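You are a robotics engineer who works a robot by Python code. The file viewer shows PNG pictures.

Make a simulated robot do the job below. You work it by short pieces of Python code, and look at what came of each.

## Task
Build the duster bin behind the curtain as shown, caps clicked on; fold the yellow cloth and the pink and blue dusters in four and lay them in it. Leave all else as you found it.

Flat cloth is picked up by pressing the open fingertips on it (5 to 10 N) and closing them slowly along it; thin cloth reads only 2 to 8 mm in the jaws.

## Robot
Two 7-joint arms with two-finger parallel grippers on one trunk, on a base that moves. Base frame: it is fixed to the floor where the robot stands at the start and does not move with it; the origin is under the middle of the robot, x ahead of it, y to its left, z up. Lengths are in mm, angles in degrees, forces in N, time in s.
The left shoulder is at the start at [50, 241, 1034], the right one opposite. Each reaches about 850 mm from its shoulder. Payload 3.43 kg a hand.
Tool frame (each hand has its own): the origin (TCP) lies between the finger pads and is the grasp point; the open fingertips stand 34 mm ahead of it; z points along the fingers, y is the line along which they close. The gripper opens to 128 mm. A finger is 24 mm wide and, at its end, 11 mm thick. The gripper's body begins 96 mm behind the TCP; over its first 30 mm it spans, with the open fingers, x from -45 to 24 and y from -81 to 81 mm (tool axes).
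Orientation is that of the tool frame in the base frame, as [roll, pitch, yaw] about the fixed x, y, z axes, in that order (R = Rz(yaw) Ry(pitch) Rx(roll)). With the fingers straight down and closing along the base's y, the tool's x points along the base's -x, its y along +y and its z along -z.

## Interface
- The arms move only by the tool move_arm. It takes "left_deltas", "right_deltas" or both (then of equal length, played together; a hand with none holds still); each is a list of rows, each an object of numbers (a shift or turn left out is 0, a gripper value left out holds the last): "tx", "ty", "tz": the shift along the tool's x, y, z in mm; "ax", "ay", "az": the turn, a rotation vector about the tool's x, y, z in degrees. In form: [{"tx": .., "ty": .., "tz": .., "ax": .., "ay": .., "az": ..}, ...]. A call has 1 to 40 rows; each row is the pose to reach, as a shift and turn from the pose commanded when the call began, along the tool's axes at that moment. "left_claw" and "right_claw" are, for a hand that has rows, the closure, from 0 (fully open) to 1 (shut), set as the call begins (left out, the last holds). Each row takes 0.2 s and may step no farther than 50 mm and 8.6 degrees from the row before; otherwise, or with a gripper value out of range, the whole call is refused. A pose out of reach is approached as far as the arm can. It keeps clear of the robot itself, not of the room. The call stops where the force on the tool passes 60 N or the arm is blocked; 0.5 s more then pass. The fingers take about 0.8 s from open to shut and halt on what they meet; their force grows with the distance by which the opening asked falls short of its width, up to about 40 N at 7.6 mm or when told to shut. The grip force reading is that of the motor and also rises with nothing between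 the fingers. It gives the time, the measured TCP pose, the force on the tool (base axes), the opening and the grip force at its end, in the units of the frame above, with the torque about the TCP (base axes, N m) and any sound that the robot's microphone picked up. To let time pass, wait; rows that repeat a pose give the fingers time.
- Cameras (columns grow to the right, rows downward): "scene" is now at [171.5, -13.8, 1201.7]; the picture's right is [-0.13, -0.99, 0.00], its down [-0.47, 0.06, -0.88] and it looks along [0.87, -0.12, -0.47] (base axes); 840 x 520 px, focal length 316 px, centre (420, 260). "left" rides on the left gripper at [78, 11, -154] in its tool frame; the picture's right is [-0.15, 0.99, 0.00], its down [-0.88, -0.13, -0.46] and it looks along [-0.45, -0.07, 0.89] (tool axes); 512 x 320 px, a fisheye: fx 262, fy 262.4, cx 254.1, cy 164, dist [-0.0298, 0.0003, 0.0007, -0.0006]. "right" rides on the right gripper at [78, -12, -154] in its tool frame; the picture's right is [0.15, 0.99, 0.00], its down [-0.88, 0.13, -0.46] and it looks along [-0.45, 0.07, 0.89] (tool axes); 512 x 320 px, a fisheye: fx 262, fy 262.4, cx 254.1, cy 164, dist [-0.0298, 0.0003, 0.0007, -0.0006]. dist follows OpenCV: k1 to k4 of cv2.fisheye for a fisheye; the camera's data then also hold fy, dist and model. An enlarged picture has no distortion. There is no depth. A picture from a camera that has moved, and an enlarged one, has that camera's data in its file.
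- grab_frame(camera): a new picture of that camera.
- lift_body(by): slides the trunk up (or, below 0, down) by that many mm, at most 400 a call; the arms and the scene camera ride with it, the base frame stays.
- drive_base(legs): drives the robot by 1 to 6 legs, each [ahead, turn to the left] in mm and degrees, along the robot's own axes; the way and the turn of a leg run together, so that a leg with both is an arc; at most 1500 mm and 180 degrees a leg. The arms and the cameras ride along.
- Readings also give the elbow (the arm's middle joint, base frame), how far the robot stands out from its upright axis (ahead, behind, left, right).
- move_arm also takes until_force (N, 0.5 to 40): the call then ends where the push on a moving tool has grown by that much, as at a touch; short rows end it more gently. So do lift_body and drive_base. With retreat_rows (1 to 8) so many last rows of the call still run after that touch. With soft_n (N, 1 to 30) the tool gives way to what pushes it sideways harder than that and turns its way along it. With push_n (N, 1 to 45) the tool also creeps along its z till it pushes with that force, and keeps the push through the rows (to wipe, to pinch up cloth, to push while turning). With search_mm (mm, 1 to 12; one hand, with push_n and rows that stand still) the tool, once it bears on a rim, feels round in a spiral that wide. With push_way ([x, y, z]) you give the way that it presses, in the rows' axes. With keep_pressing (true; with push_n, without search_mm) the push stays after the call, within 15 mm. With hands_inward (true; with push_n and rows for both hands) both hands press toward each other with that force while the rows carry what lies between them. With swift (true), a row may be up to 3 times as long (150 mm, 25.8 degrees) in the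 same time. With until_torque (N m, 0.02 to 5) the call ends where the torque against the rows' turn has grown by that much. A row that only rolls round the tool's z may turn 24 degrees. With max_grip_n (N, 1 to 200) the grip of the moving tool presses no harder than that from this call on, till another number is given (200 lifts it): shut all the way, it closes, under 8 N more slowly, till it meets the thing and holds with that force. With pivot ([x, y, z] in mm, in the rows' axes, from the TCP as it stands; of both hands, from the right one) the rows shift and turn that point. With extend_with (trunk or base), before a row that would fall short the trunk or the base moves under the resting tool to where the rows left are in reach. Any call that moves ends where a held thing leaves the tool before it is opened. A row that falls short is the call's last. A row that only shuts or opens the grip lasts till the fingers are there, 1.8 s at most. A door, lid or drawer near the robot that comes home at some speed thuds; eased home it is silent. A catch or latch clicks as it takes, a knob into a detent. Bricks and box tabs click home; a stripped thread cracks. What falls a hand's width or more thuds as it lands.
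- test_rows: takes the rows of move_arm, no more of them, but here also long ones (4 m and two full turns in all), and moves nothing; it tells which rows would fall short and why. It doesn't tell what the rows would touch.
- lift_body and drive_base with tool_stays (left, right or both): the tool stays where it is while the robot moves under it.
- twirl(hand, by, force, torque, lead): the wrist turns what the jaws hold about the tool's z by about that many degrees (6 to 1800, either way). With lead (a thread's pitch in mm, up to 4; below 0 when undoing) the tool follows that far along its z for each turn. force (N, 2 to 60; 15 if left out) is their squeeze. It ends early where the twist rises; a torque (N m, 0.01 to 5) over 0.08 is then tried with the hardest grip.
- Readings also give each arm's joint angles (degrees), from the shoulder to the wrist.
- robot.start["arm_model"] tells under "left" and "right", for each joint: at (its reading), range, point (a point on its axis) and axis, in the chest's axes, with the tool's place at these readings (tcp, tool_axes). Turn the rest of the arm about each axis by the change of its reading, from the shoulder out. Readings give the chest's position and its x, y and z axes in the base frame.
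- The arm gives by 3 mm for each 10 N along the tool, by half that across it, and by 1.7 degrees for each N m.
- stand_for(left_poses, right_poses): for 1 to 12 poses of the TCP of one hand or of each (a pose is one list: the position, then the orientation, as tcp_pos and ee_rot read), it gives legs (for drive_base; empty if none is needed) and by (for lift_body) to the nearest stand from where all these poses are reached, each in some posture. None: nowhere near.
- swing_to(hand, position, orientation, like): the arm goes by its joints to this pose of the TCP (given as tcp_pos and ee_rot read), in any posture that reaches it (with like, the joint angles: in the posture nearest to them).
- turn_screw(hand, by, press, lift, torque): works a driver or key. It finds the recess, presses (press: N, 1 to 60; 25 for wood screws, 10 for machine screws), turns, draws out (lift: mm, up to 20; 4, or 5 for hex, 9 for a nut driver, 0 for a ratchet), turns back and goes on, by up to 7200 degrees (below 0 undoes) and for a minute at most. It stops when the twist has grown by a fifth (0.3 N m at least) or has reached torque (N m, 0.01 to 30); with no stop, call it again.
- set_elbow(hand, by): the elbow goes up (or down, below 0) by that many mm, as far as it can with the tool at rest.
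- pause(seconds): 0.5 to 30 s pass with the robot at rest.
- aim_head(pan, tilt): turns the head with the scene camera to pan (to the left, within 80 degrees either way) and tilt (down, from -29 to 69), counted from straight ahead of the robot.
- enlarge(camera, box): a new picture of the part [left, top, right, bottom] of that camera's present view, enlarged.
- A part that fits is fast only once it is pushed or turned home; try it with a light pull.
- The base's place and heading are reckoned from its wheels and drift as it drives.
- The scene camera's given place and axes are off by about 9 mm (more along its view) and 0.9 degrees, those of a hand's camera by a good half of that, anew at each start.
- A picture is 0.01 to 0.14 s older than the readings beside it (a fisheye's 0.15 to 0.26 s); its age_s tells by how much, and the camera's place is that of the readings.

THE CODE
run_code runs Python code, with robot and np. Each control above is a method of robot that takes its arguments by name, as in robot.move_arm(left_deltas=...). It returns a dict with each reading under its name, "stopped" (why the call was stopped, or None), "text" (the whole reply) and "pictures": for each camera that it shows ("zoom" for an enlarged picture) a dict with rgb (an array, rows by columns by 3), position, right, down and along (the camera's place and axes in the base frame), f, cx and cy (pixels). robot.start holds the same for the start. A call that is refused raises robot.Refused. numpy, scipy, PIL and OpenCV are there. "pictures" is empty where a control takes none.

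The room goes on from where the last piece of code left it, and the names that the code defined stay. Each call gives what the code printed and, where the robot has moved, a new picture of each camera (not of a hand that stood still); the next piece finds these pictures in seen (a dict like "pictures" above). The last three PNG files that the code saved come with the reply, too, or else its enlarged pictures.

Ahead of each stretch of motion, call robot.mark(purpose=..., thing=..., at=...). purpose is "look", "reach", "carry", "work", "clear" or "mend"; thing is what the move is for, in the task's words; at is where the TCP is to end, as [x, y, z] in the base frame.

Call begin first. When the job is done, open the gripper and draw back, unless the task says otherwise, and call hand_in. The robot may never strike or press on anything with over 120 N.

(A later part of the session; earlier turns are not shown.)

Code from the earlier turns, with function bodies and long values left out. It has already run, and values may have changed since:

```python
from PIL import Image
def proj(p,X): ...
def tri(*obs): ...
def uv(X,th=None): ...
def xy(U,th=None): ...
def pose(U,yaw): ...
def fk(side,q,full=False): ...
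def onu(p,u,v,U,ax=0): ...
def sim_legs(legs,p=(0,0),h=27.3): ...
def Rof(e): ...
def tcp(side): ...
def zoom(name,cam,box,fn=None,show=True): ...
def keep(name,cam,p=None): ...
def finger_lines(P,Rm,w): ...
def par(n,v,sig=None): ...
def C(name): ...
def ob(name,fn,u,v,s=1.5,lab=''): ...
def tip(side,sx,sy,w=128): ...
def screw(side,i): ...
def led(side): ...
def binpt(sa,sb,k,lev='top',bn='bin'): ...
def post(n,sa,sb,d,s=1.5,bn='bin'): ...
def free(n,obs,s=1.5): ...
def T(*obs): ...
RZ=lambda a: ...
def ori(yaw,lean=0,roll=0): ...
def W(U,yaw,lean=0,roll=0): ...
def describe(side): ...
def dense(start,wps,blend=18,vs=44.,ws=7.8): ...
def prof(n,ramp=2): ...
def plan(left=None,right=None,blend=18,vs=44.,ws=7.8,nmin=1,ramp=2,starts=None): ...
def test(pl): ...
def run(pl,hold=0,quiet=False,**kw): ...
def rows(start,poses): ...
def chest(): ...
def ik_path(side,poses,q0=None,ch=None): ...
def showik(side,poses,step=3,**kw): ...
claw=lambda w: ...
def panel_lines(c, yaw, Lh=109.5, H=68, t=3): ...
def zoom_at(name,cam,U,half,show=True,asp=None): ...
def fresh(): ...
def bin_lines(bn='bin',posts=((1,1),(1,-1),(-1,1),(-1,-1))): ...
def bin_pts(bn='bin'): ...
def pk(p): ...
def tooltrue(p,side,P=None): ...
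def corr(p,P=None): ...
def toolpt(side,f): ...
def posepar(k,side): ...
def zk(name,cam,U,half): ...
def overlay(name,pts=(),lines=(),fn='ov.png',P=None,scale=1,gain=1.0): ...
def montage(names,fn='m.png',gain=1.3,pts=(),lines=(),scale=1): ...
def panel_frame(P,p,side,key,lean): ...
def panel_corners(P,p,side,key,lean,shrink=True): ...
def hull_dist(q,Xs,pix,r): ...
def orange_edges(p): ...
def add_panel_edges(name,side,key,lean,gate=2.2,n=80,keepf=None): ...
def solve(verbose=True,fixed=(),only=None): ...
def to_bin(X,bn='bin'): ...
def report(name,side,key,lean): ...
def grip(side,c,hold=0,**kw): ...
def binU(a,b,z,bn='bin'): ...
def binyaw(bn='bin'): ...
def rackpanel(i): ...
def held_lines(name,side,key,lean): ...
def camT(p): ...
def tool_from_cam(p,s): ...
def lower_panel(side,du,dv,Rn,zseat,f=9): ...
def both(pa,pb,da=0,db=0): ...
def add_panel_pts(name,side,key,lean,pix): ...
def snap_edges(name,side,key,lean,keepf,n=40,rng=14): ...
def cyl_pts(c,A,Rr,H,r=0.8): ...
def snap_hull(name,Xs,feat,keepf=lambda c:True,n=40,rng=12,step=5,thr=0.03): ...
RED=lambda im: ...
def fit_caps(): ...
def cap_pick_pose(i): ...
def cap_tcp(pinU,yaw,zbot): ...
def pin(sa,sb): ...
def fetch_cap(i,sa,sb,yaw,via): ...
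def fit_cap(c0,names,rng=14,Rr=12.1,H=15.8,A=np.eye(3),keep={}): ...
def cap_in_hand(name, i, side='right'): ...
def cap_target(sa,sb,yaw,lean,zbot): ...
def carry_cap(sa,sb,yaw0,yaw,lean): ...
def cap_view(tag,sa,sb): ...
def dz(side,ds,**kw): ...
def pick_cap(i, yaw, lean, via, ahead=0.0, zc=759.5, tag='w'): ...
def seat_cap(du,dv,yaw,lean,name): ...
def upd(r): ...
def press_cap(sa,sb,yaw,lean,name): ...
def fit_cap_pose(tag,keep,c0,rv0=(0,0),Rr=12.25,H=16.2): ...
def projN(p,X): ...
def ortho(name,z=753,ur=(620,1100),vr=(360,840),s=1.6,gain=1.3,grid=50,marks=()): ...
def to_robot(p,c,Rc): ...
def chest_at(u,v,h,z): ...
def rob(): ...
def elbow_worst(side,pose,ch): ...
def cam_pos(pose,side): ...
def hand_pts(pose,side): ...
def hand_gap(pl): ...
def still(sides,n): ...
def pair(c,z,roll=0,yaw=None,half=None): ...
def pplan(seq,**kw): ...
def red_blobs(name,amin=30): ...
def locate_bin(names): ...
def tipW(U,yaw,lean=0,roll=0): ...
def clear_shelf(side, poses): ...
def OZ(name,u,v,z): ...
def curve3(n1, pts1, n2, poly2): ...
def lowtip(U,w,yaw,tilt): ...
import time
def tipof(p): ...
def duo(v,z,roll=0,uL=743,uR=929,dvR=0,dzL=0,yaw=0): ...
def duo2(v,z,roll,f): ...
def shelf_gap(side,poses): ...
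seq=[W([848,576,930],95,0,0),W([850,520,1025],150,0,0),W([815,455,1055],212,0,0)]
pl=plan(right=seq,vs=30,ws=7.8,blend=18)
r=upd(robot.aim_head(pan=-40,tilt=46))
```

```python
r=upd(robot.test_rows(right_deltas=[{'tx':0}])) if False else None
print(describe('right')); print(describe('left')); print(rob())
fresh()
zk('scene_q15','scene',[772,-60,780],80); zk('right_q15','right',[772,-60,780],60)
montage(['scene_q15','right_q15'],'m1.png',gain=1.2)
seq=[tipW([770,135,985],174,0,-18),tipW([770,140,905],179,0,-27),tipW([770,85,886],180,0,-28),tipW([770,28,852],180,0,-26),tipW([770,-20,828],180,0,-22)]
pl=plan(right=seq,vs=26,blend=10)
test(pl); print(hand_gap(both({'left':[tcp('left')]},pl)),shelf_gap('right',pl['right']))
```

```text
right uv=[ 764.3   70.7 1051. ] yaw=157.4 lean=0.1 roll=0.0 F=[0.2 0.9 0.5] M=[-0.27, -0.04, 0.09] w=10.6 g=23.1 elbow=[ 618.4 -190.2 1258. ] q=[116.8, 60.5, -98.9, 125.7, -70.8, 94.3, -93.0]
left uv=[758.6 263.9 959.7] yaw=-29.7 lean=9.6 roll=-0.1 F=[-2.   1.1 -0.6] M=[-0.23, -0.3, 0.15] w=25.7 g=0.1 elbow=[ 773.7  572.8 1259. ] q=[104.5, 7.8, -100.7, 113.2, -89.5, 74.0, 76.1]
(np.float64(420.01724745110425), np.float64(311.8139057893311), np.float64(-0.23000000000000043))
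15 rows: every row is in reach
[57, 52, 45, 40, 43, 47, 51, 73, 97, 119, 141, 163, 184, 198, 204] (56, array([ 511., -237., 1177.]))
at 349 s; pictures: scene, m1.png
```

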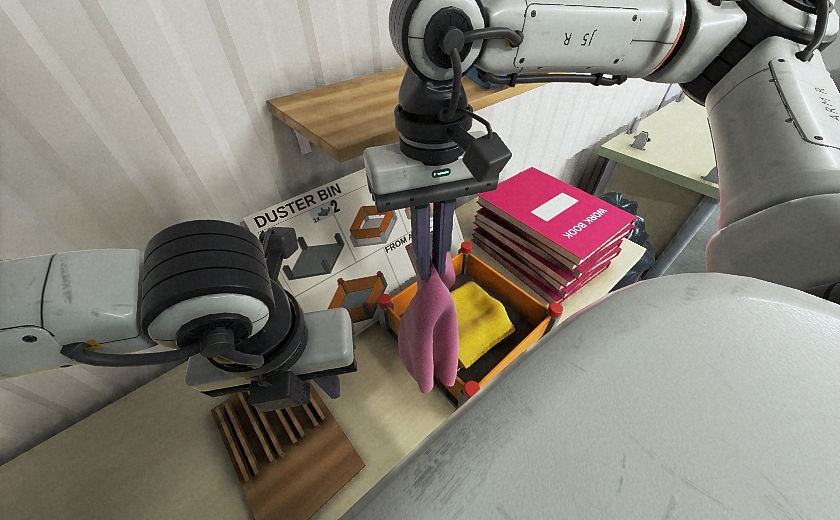

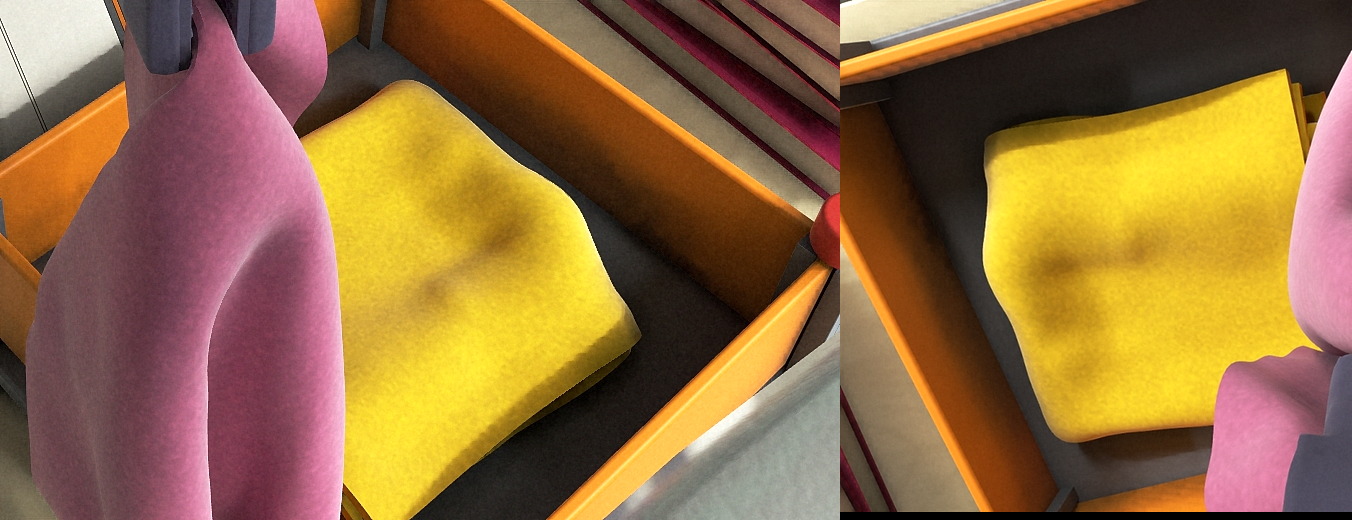

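```python
for a,b in[((433,293),(295,250)),((500,245),(220,265)),((412,82),(230,440)),((640,335),(147,138))]:
    print(T(('scene_q15',*a),('right_q15',*b)))
robot.mark(purpose='carry',thing='pink duster',at=[float(x) for x in tipW([770,-80,795],180,0,-14)[0]])
r=run(pl)
fresh()
zk('scene_q16','scene',[772,10,820],150)
montage(['scene_q16','cur_right','cur_left'],'m.png')
```

```text
(array([757.4, -50.7, 782.8]), [1.2, 1.2])
(array([755.1, -86.7, 784.1]), [1.0, 1.0])
(array([ 834.3, -114.4,  793.2]), [2.1, 2.1])
(array([694.5, -97.6, 780.3]), [0.3, 0.3])
t 352.7 n 15 stopped: None ["right joints allow a turn about the tool's z of: [330.0, -10.0]", 'stops so far: 1']
   right uv=[769.7 -33.5 859.6] yaw=-179.9 lean=-0.0 roll=-22.2 F=[-1.1  0.9  1.1] M=[-0.32, -0.12, 0.12] w=10.2 g=22.5 elbow=[ 509.5 -236.7 1176. ] q=[85.3, 85.2, -105.5, 112.0, -76.1, 62.7, -161.1]
at 353 s; pictures: scene, right, m.png
```

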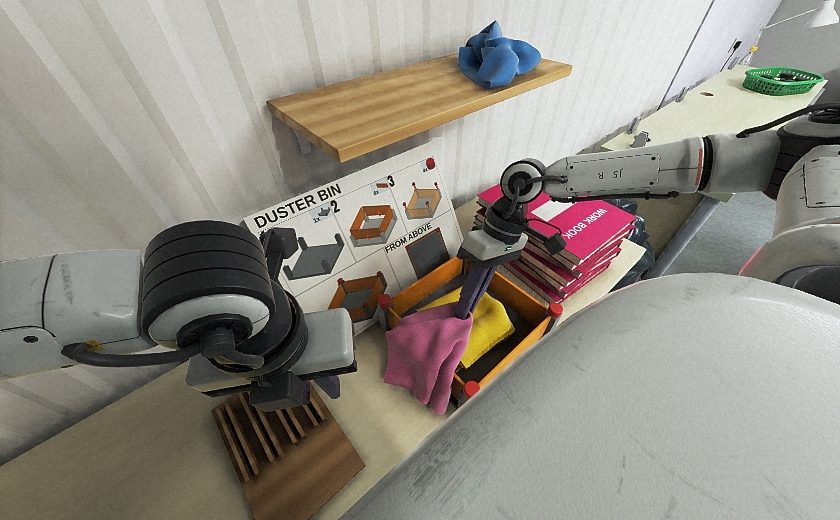

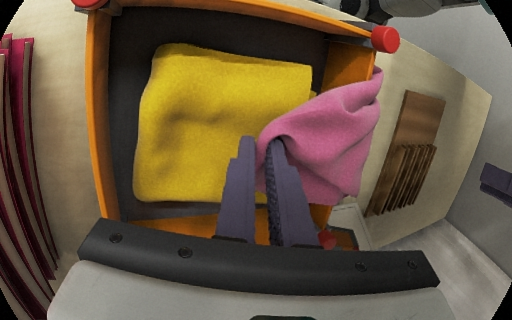

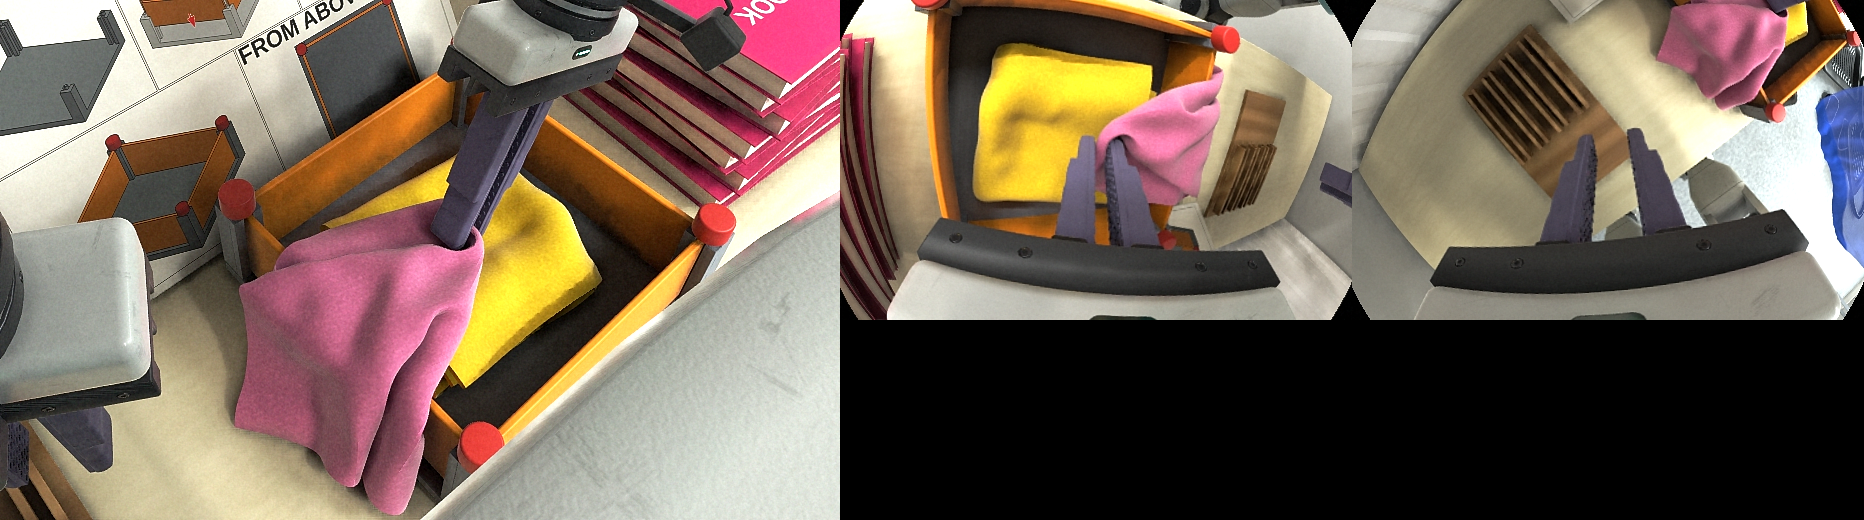

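```python
seq=[tipW([770,-70,815],179,0,-17),tipW([770,-112,804],179,0,-10)]
pl=plan(right=seq,vs=22,blend=10)
test(pl)
r=run(pl)
fresh()
zk('scene_q17','scene',[772,-30,800],120); zk('right_q17','right',[772,-50,800],120)
montage(['scene_q17','right_q17'],'m.png')
```

```text
6 rows: every row is in reach
t 354.7 n 6 stopped: None ["right joints allow a turn about the tool's z of: [330.0, -10.0]", 'stops so far: 1']
   right uv=[ 769.3 -117.3  838.1] yaw=179.1 lean=-0.1 roll=-9.8 F=[0.3 2.2 1.5] M=[-0.49, -0.06, 0.1] w=10.2 g=22.5 elbow=[ 498.8 -237.8 1176. ] q=[83.2, 87.2, -104.4, 107.2, -87.0, 66.5, -162.0]
at 355 s; pictures: scene, right, m.png
```

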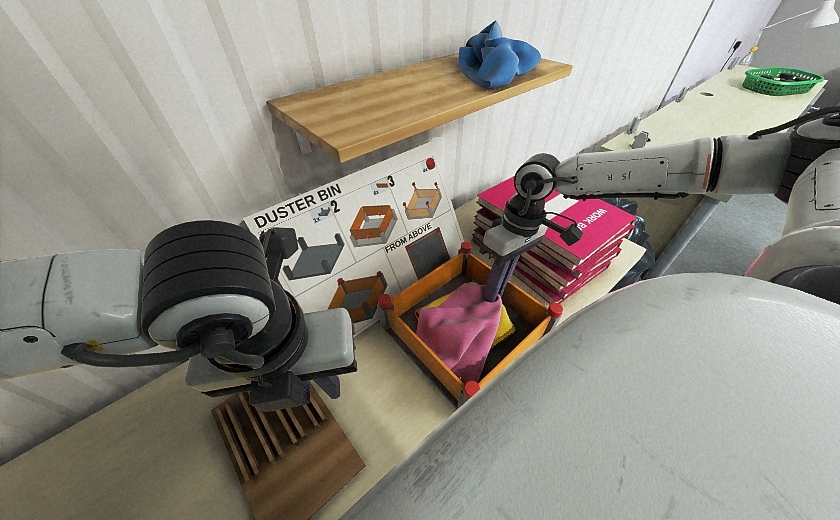

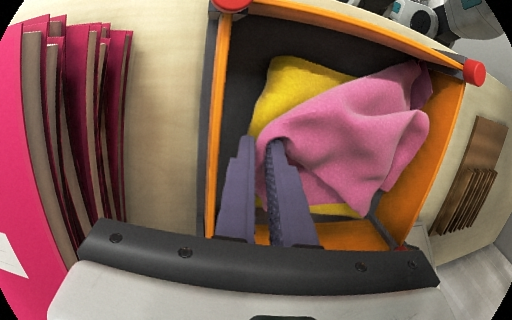

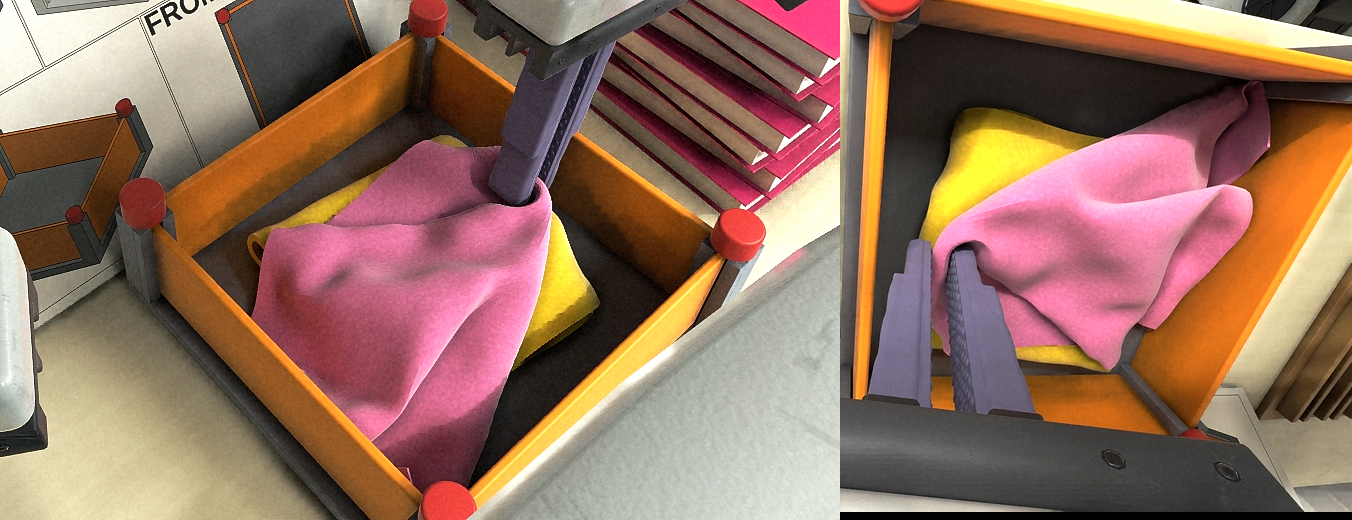

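```python
seq=[tipW([770,-85,900],176,0,-5),tipW([768,-20,1040],155,0,0),tipW([765,60,1130],128,0,0)]
pl=plan(right=seq,vs=36,blend=18)
test(pl); print(min(hand_gap(both({'left':[tcp('left')]},pl))),shelf_gap('right',pl['right']))
robot.mark(purpose='mend',thing='pink duster',at=[float(x) for x in seq[-1][0]])
r=run(pl)
time.sleep(1.5)
fresh()
zk('scene_q18','scene',[765,60,1050],150); zk('right_q18','right',[765,60,1080],80)
montage(['scene_q18','right_q18','cur_left'],'m.png')
```

```text
13 rows: every row is in reach
111 (57, array([ 626., -179., 1281.]))
t 357.9 n 13 stopped: None ["right joints allow a turn about the tool's z of: [260.0, -110.0]", 'stops so far: 1']
   right uv=[ 766.7   60.6 1163.7] yaw=128.0 lean=0.1 roll=0.1 F=[-1.2  0.4 -0.2] M=[-0.29, -0.38, 0.05] w=10.6 g=23.8 elbow=[ 619.  -178.5 1292. ] q=[124.7, 56.6, -88.9, 113.3, -59.1, 109.1, -66.2]
at 360 s; pictures: scene, right, m.png
```

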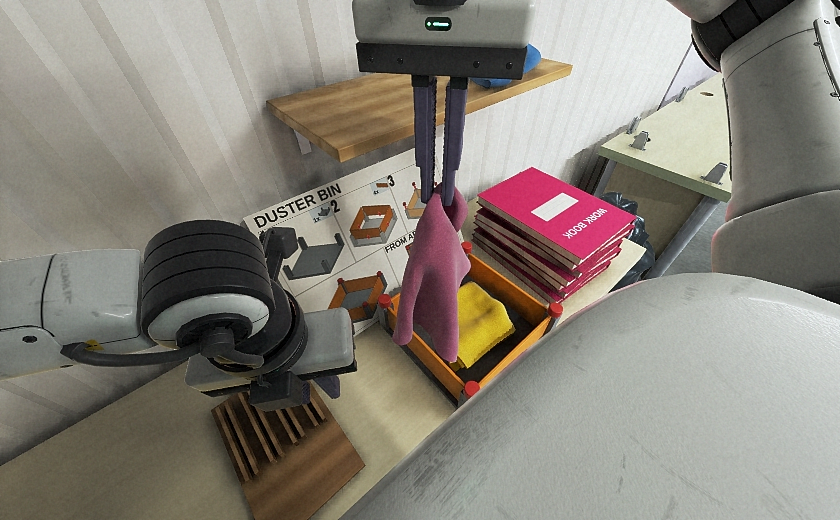

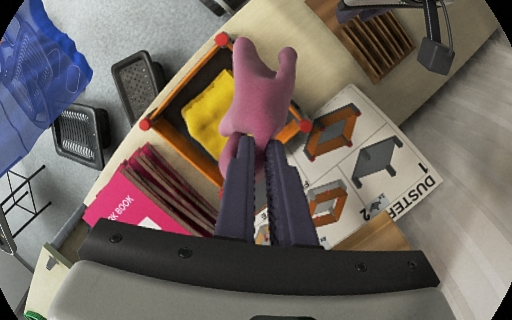

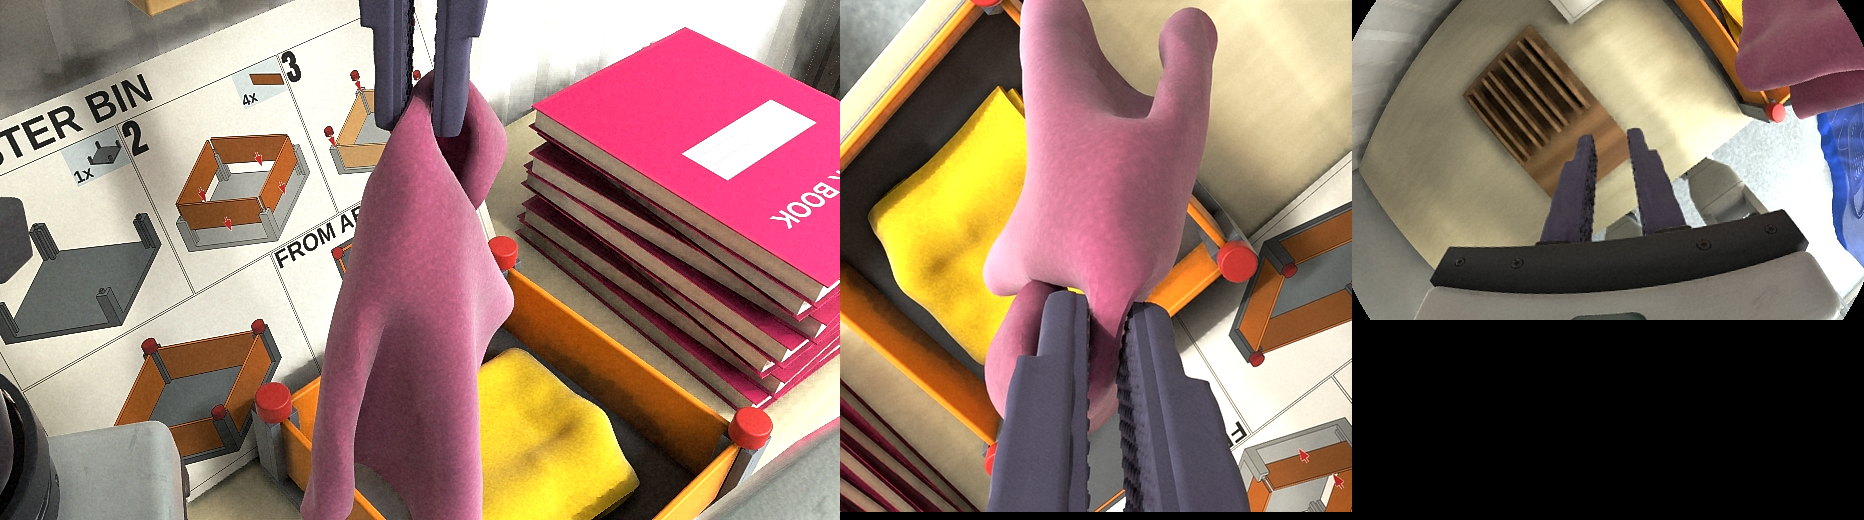

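```python
robot.mark(purpose='mend',thing='pink duster',at=[float(x) for x in xy(np.array([910,490,1214.]))])
r=upd(robot.drive_base(legs=[[0,54]])); print(r['stopped'],rob())
r=upd(robot.aim_head(pan=-22,tilt=46))
print(describe('right')); print(describe('left'))
pr=plan(right=[tipW([915,485,1190],180,0,0)],vs=16,ws=5.5)
pll=plan(left=[W([690,540,1000],15,35,0),W([745,505,1045],0,62,0)],vs=24,ws=6)
pl=both(pll,pr,da=1)
test(pl); print(hand_gap(pl),max(elbow_worst('left',p,chest())[1] for p in pl['left']),shelf_gap('right',pl['right']))
o=showik('left',pl['left'],step=30)
```

```text
None (np.float64(424.8693280181527), np.float64(314.61699590041746), np.float64(54.37))
right uv=[ 826.1  451.  1163.7] yaw=-177.1 lean=0.2 roll=0.1 F=[0.3 2.  1.8] M=[-0.45, -0.09, 0.08] w=10.2 g=22.8 elbow=[ 936.1  192.5 1291. ] q=[124.6, 56.7, -88.7, 113.3, -59.1, 109.2, -66.3]
left uv=[654.7 562.  959.7] yaw=25.1 lean=9.6 roll=-0.1 F=[-0.5 -0.5 -2. ] M=[0.06, -0.17, 0.1] w=25.7 g=0.0 elbow=[ 410.1  752.2 1258. ] q=[104.3, 7.9, -100.5, 113.2, -89.6, 74.2, 76.0]
13 rows: every row is in reach
[115, 119, 123, 129, 139, 151, 165, 179, 189, 195, 181, 172, 168] 770 (87, array([ 920.,  214., 1330.]))
0 tcp [655. 562. 960.] q [ 104.    8. -101.  113.  -90.   74.   76.] elb [ 410.  752. 1257.] wr [ 619.  546. 1192.] err 0.0
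12 tcp [ 745.  505. 1045.] q [ 100.   10. -103.  132. -156.   62.   93.] elb [ 402.  762. 1235.] wr [ 537.  505. 1156.] err 0.0
at 364 s; pictures: scene, right, left
```

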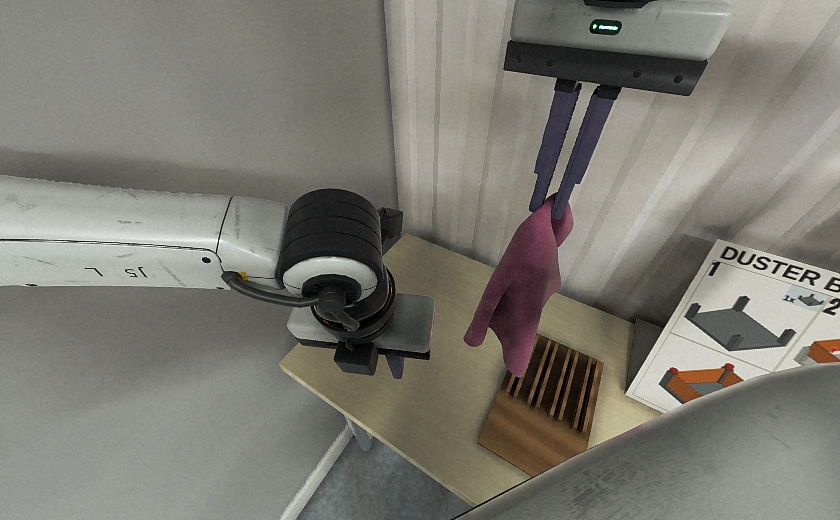

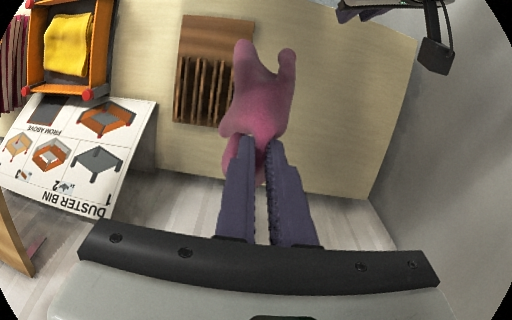

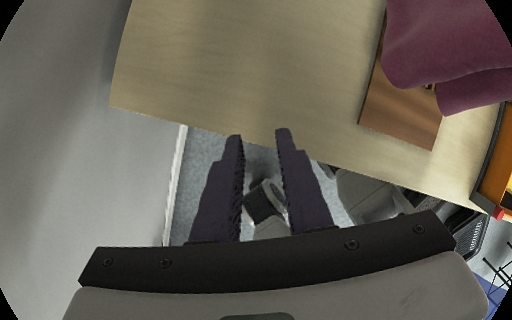

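```python
fresh()
zk('scene_r1','scene',[800,455,1030],150); zk('right_r1','right',[790,455,1020],70)
montage(['scene_r1','right_r1'],'m.png',gain=1.6)
```

```text
at 365 s; pictures: m.png
```

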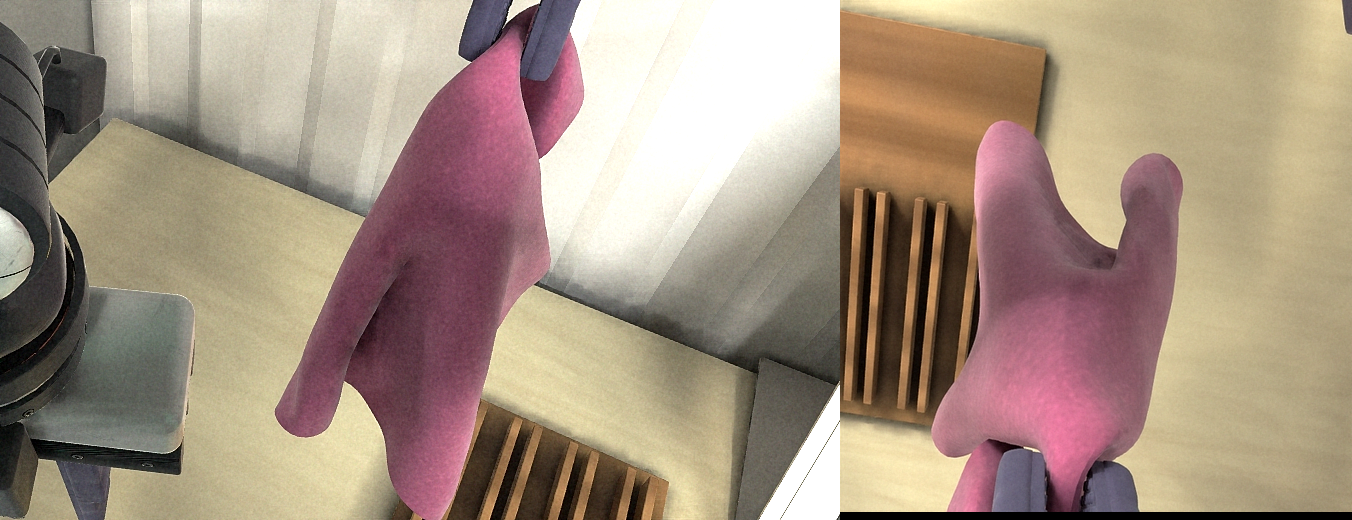

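```python
print('A',T(('scene_r1',305,436),('right_r1',316,154)))
print('B',T(('scene_r1',432,521),('right_r1',163,122)))
print('arch',T(('scene_r1',408,255),('right_r1',265,270)))
print('knob',T(('scene_r1',550,265),('right_r1',93,440)))
pr=plan(right=[tipW([905,490,1090],182,0,0)],vs=16,ws=5.5)
pll=plan(left=[W([695,540,950],18,32,0),W([750,515,945],5,58,0)],vs=24,ws=6)
pl=both(pll,pr,da=1)
test(pl); print(hand_gap(pl),max(elbow_worst('left',p,chest())[1] for p in pl['left']),shelf_gap('right',pl['right']))
o=showik('left',pl['left'],step=30)
```

```text
A (array([740.1, 475.2, 948.5]), [1.7, 1.7])
B (array([741. , 408.6, 932.3]), [1.9, 1.9])
arch (array([ 777.1,  457. , 1055.7]), [0.7, 0.7])
knob (array([870.7, 405. , 987.8]), [0.0, 0.0])
12 rows: every row is in reach
[112, 115, 117, 121, 128, 138, 150, 160, 167, 165, 160, 158] 762 (76, array([ 943.,  205., 1271.]))
0 tcp [655. 562. 960.] q [ 104.    8. -101.  113.  -90.   74.   76.] elb [ 410.  752. 1257.] wr [ 619.  546. 1192.] err 0.0
11 tcp [750. 515. 945.] q [ 101.   -1. -120.  124. -163.   63.  110.] elb [ 451.  728. 1236.] wr [ 556.  494. 1079.] err 9.3
at 365 s; pictures: scene
```

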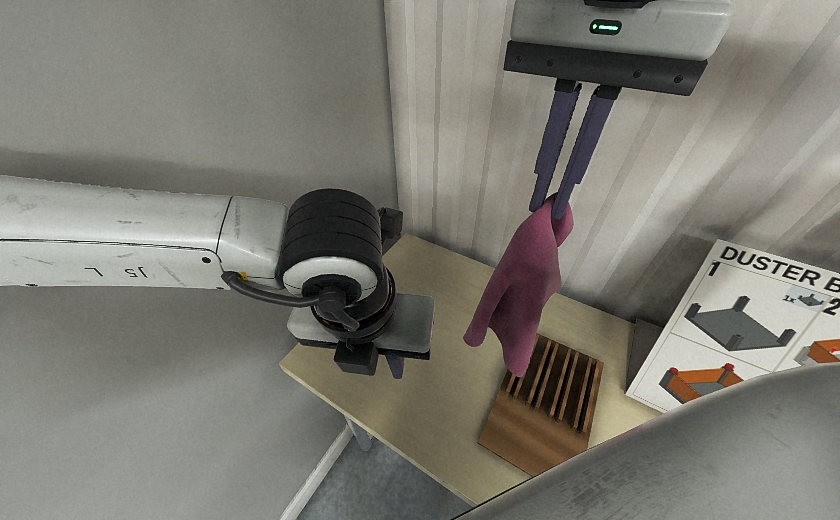

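```python
zoom('left_r1','left',[365,0,512,135],show=False)
pts=[xy(np.array(p,float)) for p in([740,475,948.5],[741,408.6,932],[777,457,1056],[870.7,405,988])]
print([proj(C('left_r1'),p).round() for p in pts])
montage(['left_r1','scene_r1'],'m.png',gain=1.8,pts=pts)
montage(['scene_q17','scene_q14'],'m2.png',gain=1.2)
```

```text
[array([140., 457.]), array([209., 483.]), array([600., 299.]), array([542., 159.])]
at 365 s; pictures: m.png, m2.png
```

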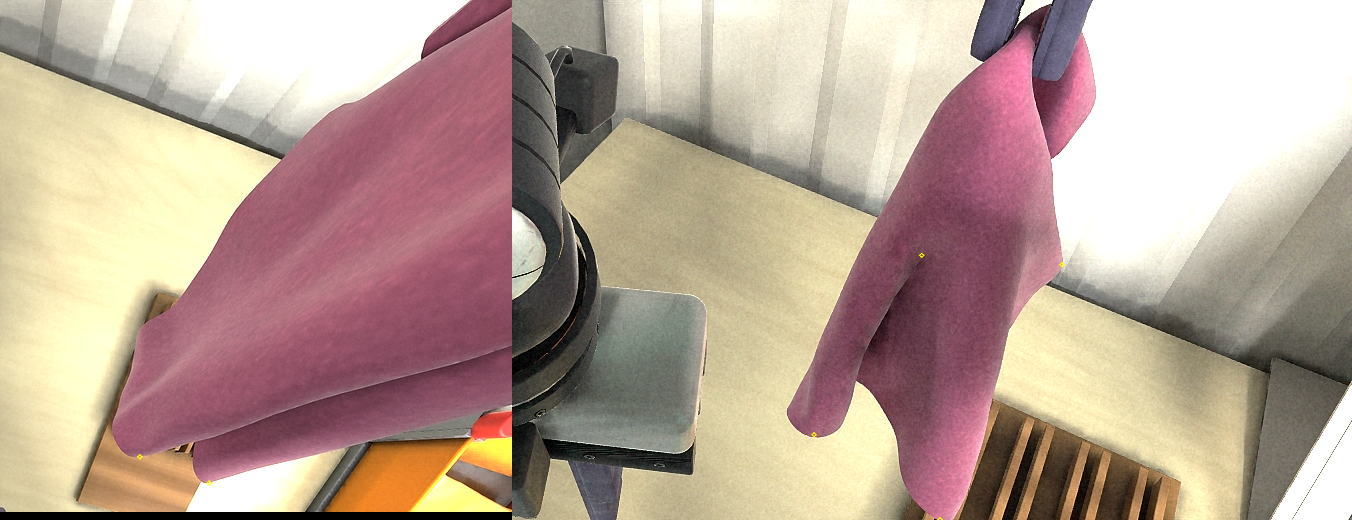

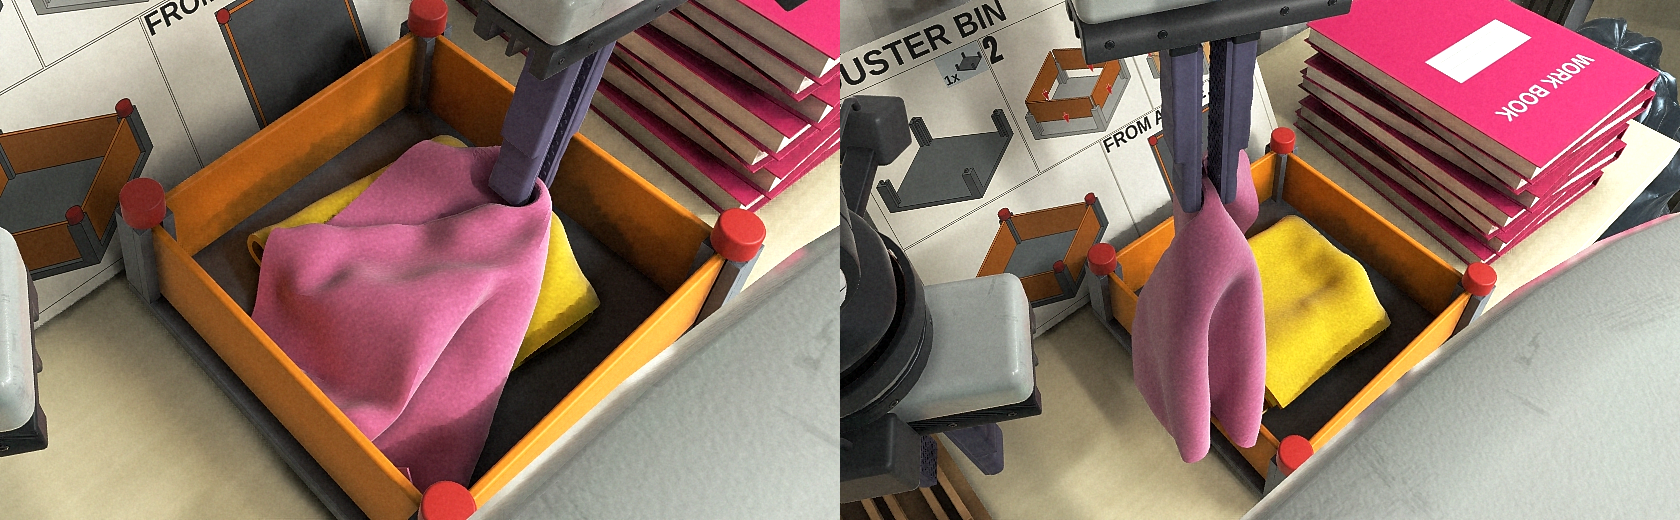

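```python
pr=plan(right=[tipW([870,475,1170],110,0,0),tipW([925,500,1205],35,0,0)],vs=20,ws=7.5)
pll=plan(left=[W([695,545,1010],15,35,0),W([755,510,1065],0,62,0)],vs=24,ws=6)
pl=both(pll,pr,da=9)
test(pl); print(hand_gap(pl),max(elbow_worst('left',p,chest())[1] for p in pl['left']),shelf_gap('right',pl['right']))
assert min(hand_gap(pl))>40
robot.mark(purpose='mend',thing='pink duster',at=[float(x) for x in pl['right'][-1][0]])
r=run(pl,left_claw=claw(36))
time.sleep(2.5)
fresh()
zk('scene_r2','scene',[915,500,1110],130); zk('left_r2','left',[915,500,1080],100); zk('right_r2','right',[925,500,1120],90)
montage(['scene_r2','left_r2','right_r2'],'m.png',gain=1.6)
```

```text
22 rows: every row is in reach
[111, 112, 113, 117, 122, 128, 131, 134, 137, 139, 139, 141, 145, 151, 158, 165, 172, 177, 167, 163, 161, 163] 770 (87, array([ 904.,  225., 1356.]))
t 369.3 n 22 stopped: None ["left joints allow a turn about the tool's z of: [310.0, -140.0]", "right joints allow a turn about the tool's z of: [130.0, -220.0]", 'stops so far: 1']
   left uv=[ 755.1  509.8 1064.7] yaw=-0.1 lean=62.1 roll=0.1 F=[ 0.4 -3.1  0. ] M=[0.23, 0.11, 0.44] w=36.0 g=0.0 elbow=[ 398.7  761.  1249. ] q=[102.9, 10.6, -101.0, 130.1, -151.6, 60.0, 91.2]
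   right uv=[ 925.3  499.9 1238.8] yaw=35.2 lean=-0.1 roll=-0.0 F=[-1.3  1.2  1. ] M=[-0.31, -0.47, 0.02] w=10.2 g=21.7 elbow=[ 892.5  219.2 1373. ] q=[143.9, 42.6, -118.8, 79.2, -54.8, 107.7, 51.4]
at 371 s; pictures: scene, right, left, m.png
```

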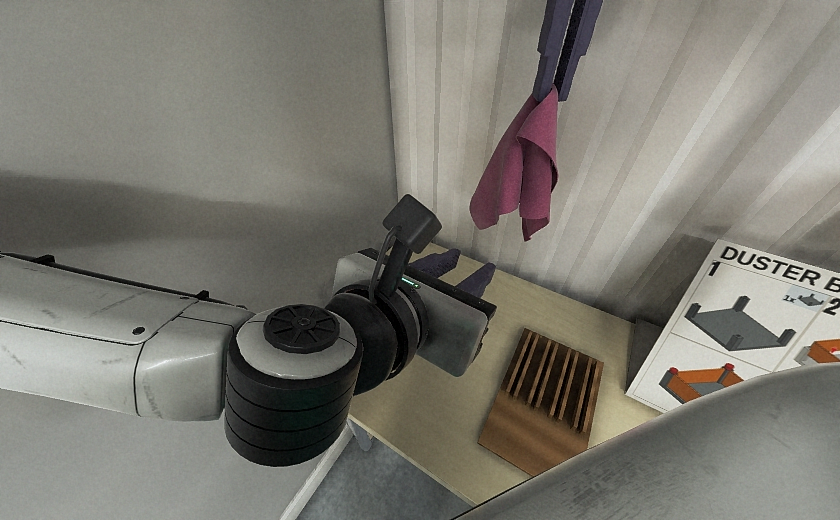

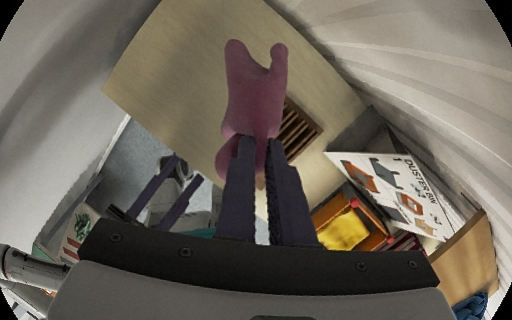

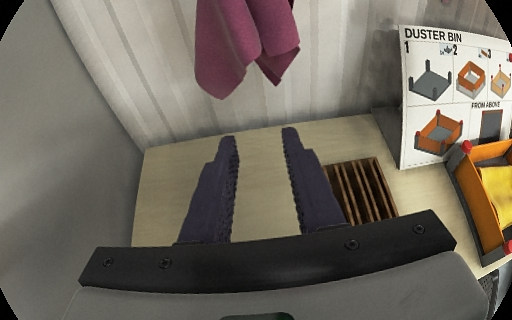

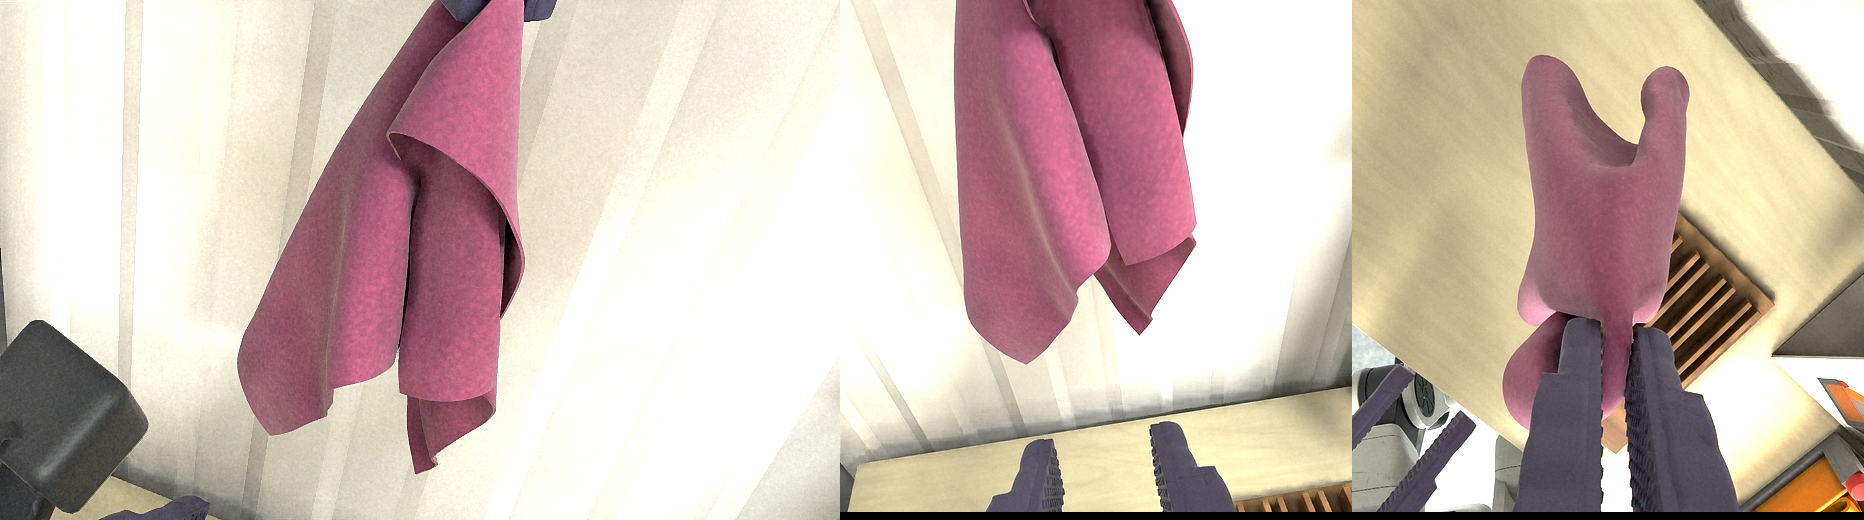

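```python
time.sleep(1)
zoom('scene_r3','scene',[450,165,590,252],show=False); zoom('left_r3','left',[225,15,305,95],show=False); zoom('left_r4','left',[180,25,260,105],show=False)
zoom('scene_r4','scene',[470,105,610,192],show=False)
montage(['scene_r3','left_r4','left_r3'],'m.png',gain=1.7); montage(['scene_r4'],'m2.png',gain=1.7)
for a,b in[((400,393),(286,264)),((415,473),(300,335)),((270,436),(188,364)),((495,398),(356,226))]:
    print(T(('scene_r2',*a),('left_r2',*b)))
```

```text
(array([ 889.2,  489.9, 1063.1]), [0.4, 0.4])
(array([943.5, 482.9, 977.8]), [0.1, 0.1])
(array([929.3, 558.4, 979.6]), [0.4, 0.4])
(array([ 901.2,  454.2, 1068.2]), [1.2, 1.2])
at 371 s; pictures: m.png, m2.png
```

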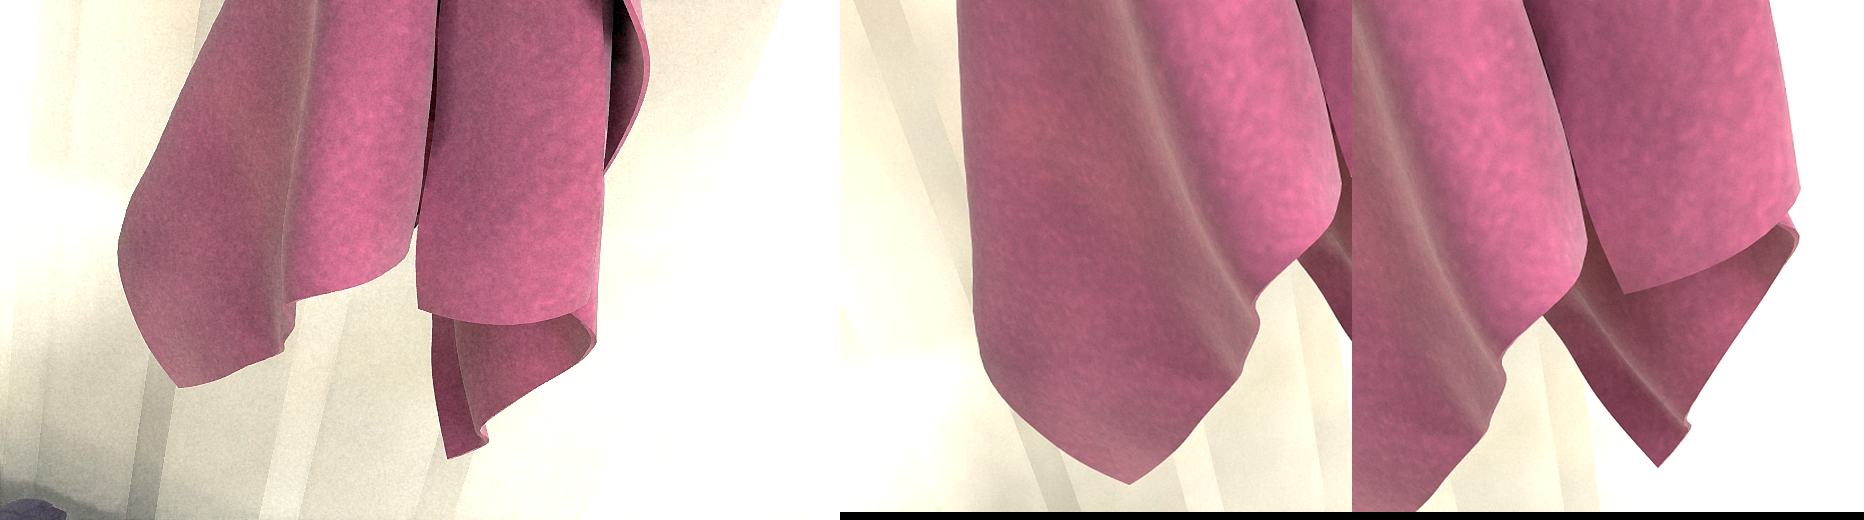

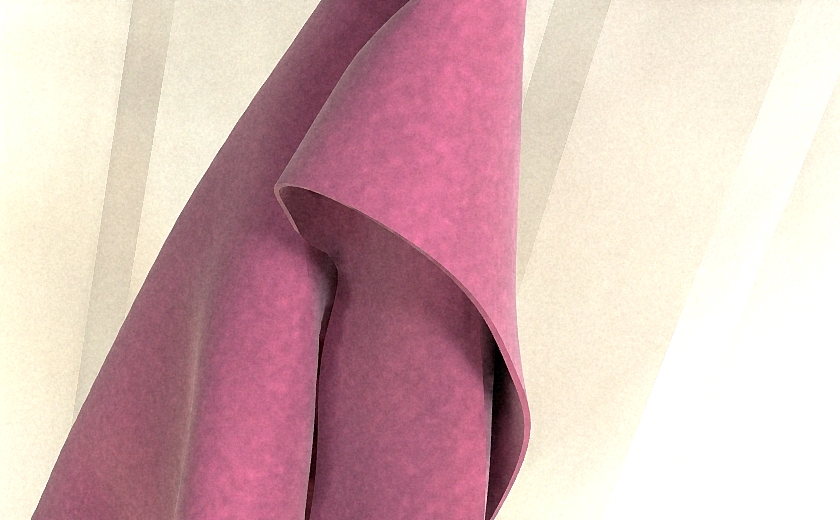

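```python
print('C0',T(('scene_r3',418,309),('left_r3',1625-1352,293)))
hem=[(273,293),(258,255),(240,205),(222,150),(200,80),(177,0)]
for x in curve3('scene_r3',[(416,270),(417,230),(425,180),(433,110)],'left_r3',hem): print('hem',x)
bot=[(273,293),(320,283),(370,258),(410,232),(436,208),(448,188)]
for x in curve3('scene_r3',[(460,319),(510,325),(555,321),(588,305)],'left_r3',bot): print('bottom',x)
bl=[(152,355),(192,315),(225,285),(236,240)]
for x in curve3('scene_r3',[(290,302),(340,291),(385,272),(408,255)],'left_r3',bl): print('left pleat',x)
```

```text
C0 (array([ 889.1,  490. , 1062.8]), [0.2, 0.2])
hem (array([ 888.5,  492.5, 1073. ]), np.float64(0.3))
hem (array([ 889.7,  494.8, 1082.5]), np.float64(0.3))
hem (array([ 895. ,  497.1, 1092. ]), np.float64(0.2))
hem (array([ 898.5,  499.9, 1107.2]), np.float64(0.5))
bottom (array([ 887.1,  479.8, 1065.1]), np.float64(0.1))
bottom (array([ 894.8,  470.1, 1062.3]), np.float64(5.4))
bottom (array([ 932.7,  465.6, 1040. ]), np.float64(2.0))
bottom (array([1070. ,  474.4,  951.2]), np.float64(0.0))
left pleat (array([ 858.7,  511.2, 1075.9]), np.float64(0.1))
left pleat (array([ 873.2,  504.5, 1072.2]), np.float64(0.1))
left pleat (array([ 881.8,  497.7, 1074.8]), np.float64(0.3))
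left pleat (array([ 892.9,  496.1, 1073.2]), np.float64(2.8))
at 371 s; pictures: none, as the robot has not moved
```

```python
zoom('left_r5','left',[250,0,320,70],show=False); zoom('scene_r5','scene',[500,135,600,215],show=False)
montage(['scene_r5','left_r5'],'m.png',gain=1.9)
```

```text
at 371 s; pictures: m.png
```

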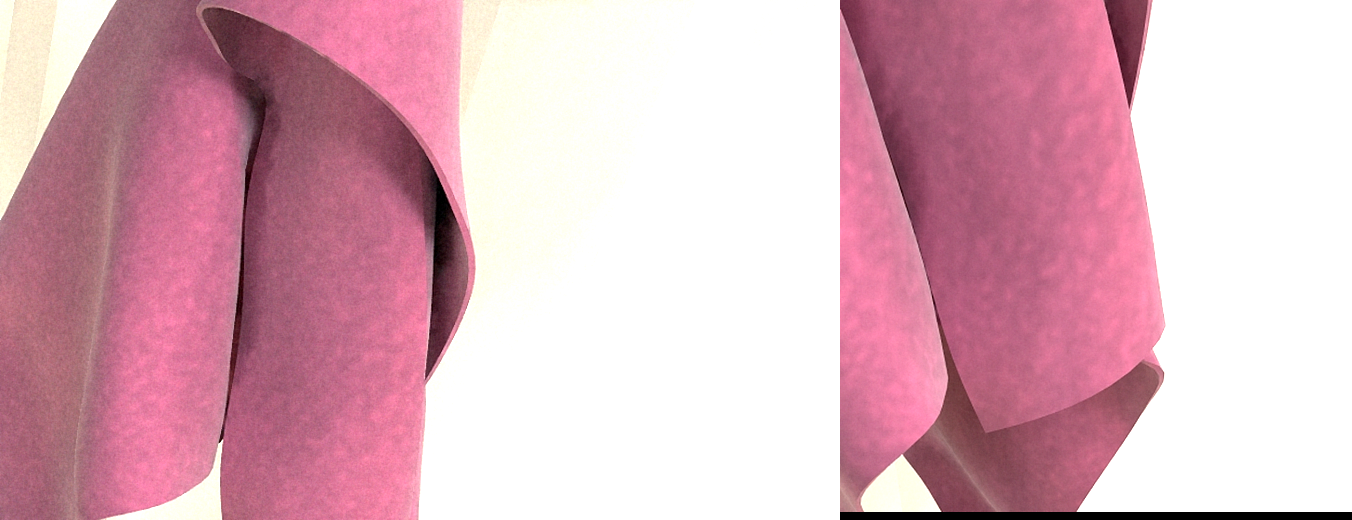

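```python
seq=[tipW([905,470,1030],85,0,0),tipW([895,505,975],88,4,0),tipW([890,600,915],90,10,0),tipW([885,690,845],90,16,0),tipW([882,742,782],90,20,0)]
pl=plan(right=seq,vs=28,blend=14)
test(pl); print(hand_gap(both({'left':[tcp('left')]},pl)),shelf_gap('right',pl['right']))
print(max(uv(a)[1]+r_ for p in pl['right'] for a,r_ in zip(*hand_pts(p,'right'))))
```

```text
22 rows: every row is in reach
[157, 143, 125, 108, 94, 84, 77, 67, 46, 29, 19, 17, 22, 32, 47, 65, 68, 69, 73, 79, 85, 89] (75, array([ 905.,  383., 1173.]))
782.9962374760753
at 371 s; pictures: scene
```

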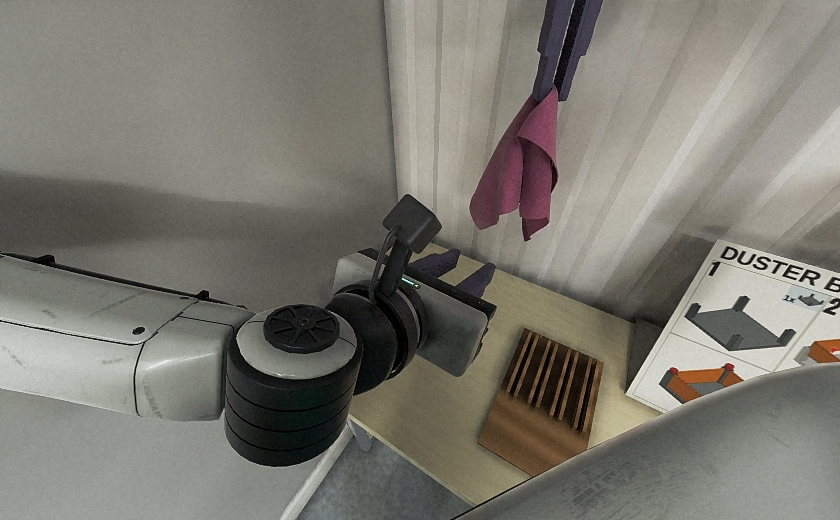

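```python
pr=plan(right=seq,vs=28,blend=14)
pll=plan(left=[W([700,535,1020],8,35,0)],vs=20,ws=5)
pl=both(pll,pr)
print(min(hand_gap(pl)),max(elbow_worst('left',p,chest())[1] for p in pl['left']))
robot.mark(purpose='mend',thing='pink duster',at=[float(x) for x in pl['right'][-1][0]])
r=run(pl)
fresh()
zk('scene_r6','scene',[880,600,760],120)
montage(['scene_r6','cur_right','cur_left'],'m.png',gain=1.6)
Image.fromarray(np.hstack([ortho(n,ur=(720,1060),vr=(430,800),s=1.5,gain=1.6) for n in('scene_r6','cur_left','cur_right')])).save('o.png')
```

```text
73 770
t 375.4 n 22 stopped: None ["left joints allow a turn about the tool's z of: [340.0, -130.0]", "right joints allow a turn about the tool's z of: [160.0, -180.0]", 'stops so far: 1']
   left uv=[ 699.7  534.4 1020.4] yaw=8.0 lean=35.1 roll=0.1 F=[ 1.5 -0.9  0.5] M=[0.01, 0.26, 0.03] w=36.0 g=0.1 elbow=[ 393.7  746.9 1297. ] q=[112.3, 9.9, -100.0, 125.6, -111.4, 61.9, 79.7]
   right uv=[881.8 731.7 814.8] yaw=89.8 lean=20.2 roll=-0.1 F=[1.3 0.  2.3] M=[-0.17, 0.18, 0.29] w=10.6 g=23.3 elbow=[ 905.   383.2 1172. ] q=[89.5, 24.4, -118.7, 71.5, -85.4, 42.6, 12.3]
at 375 s; pictures: scene, right, left, m.png, o.png
```

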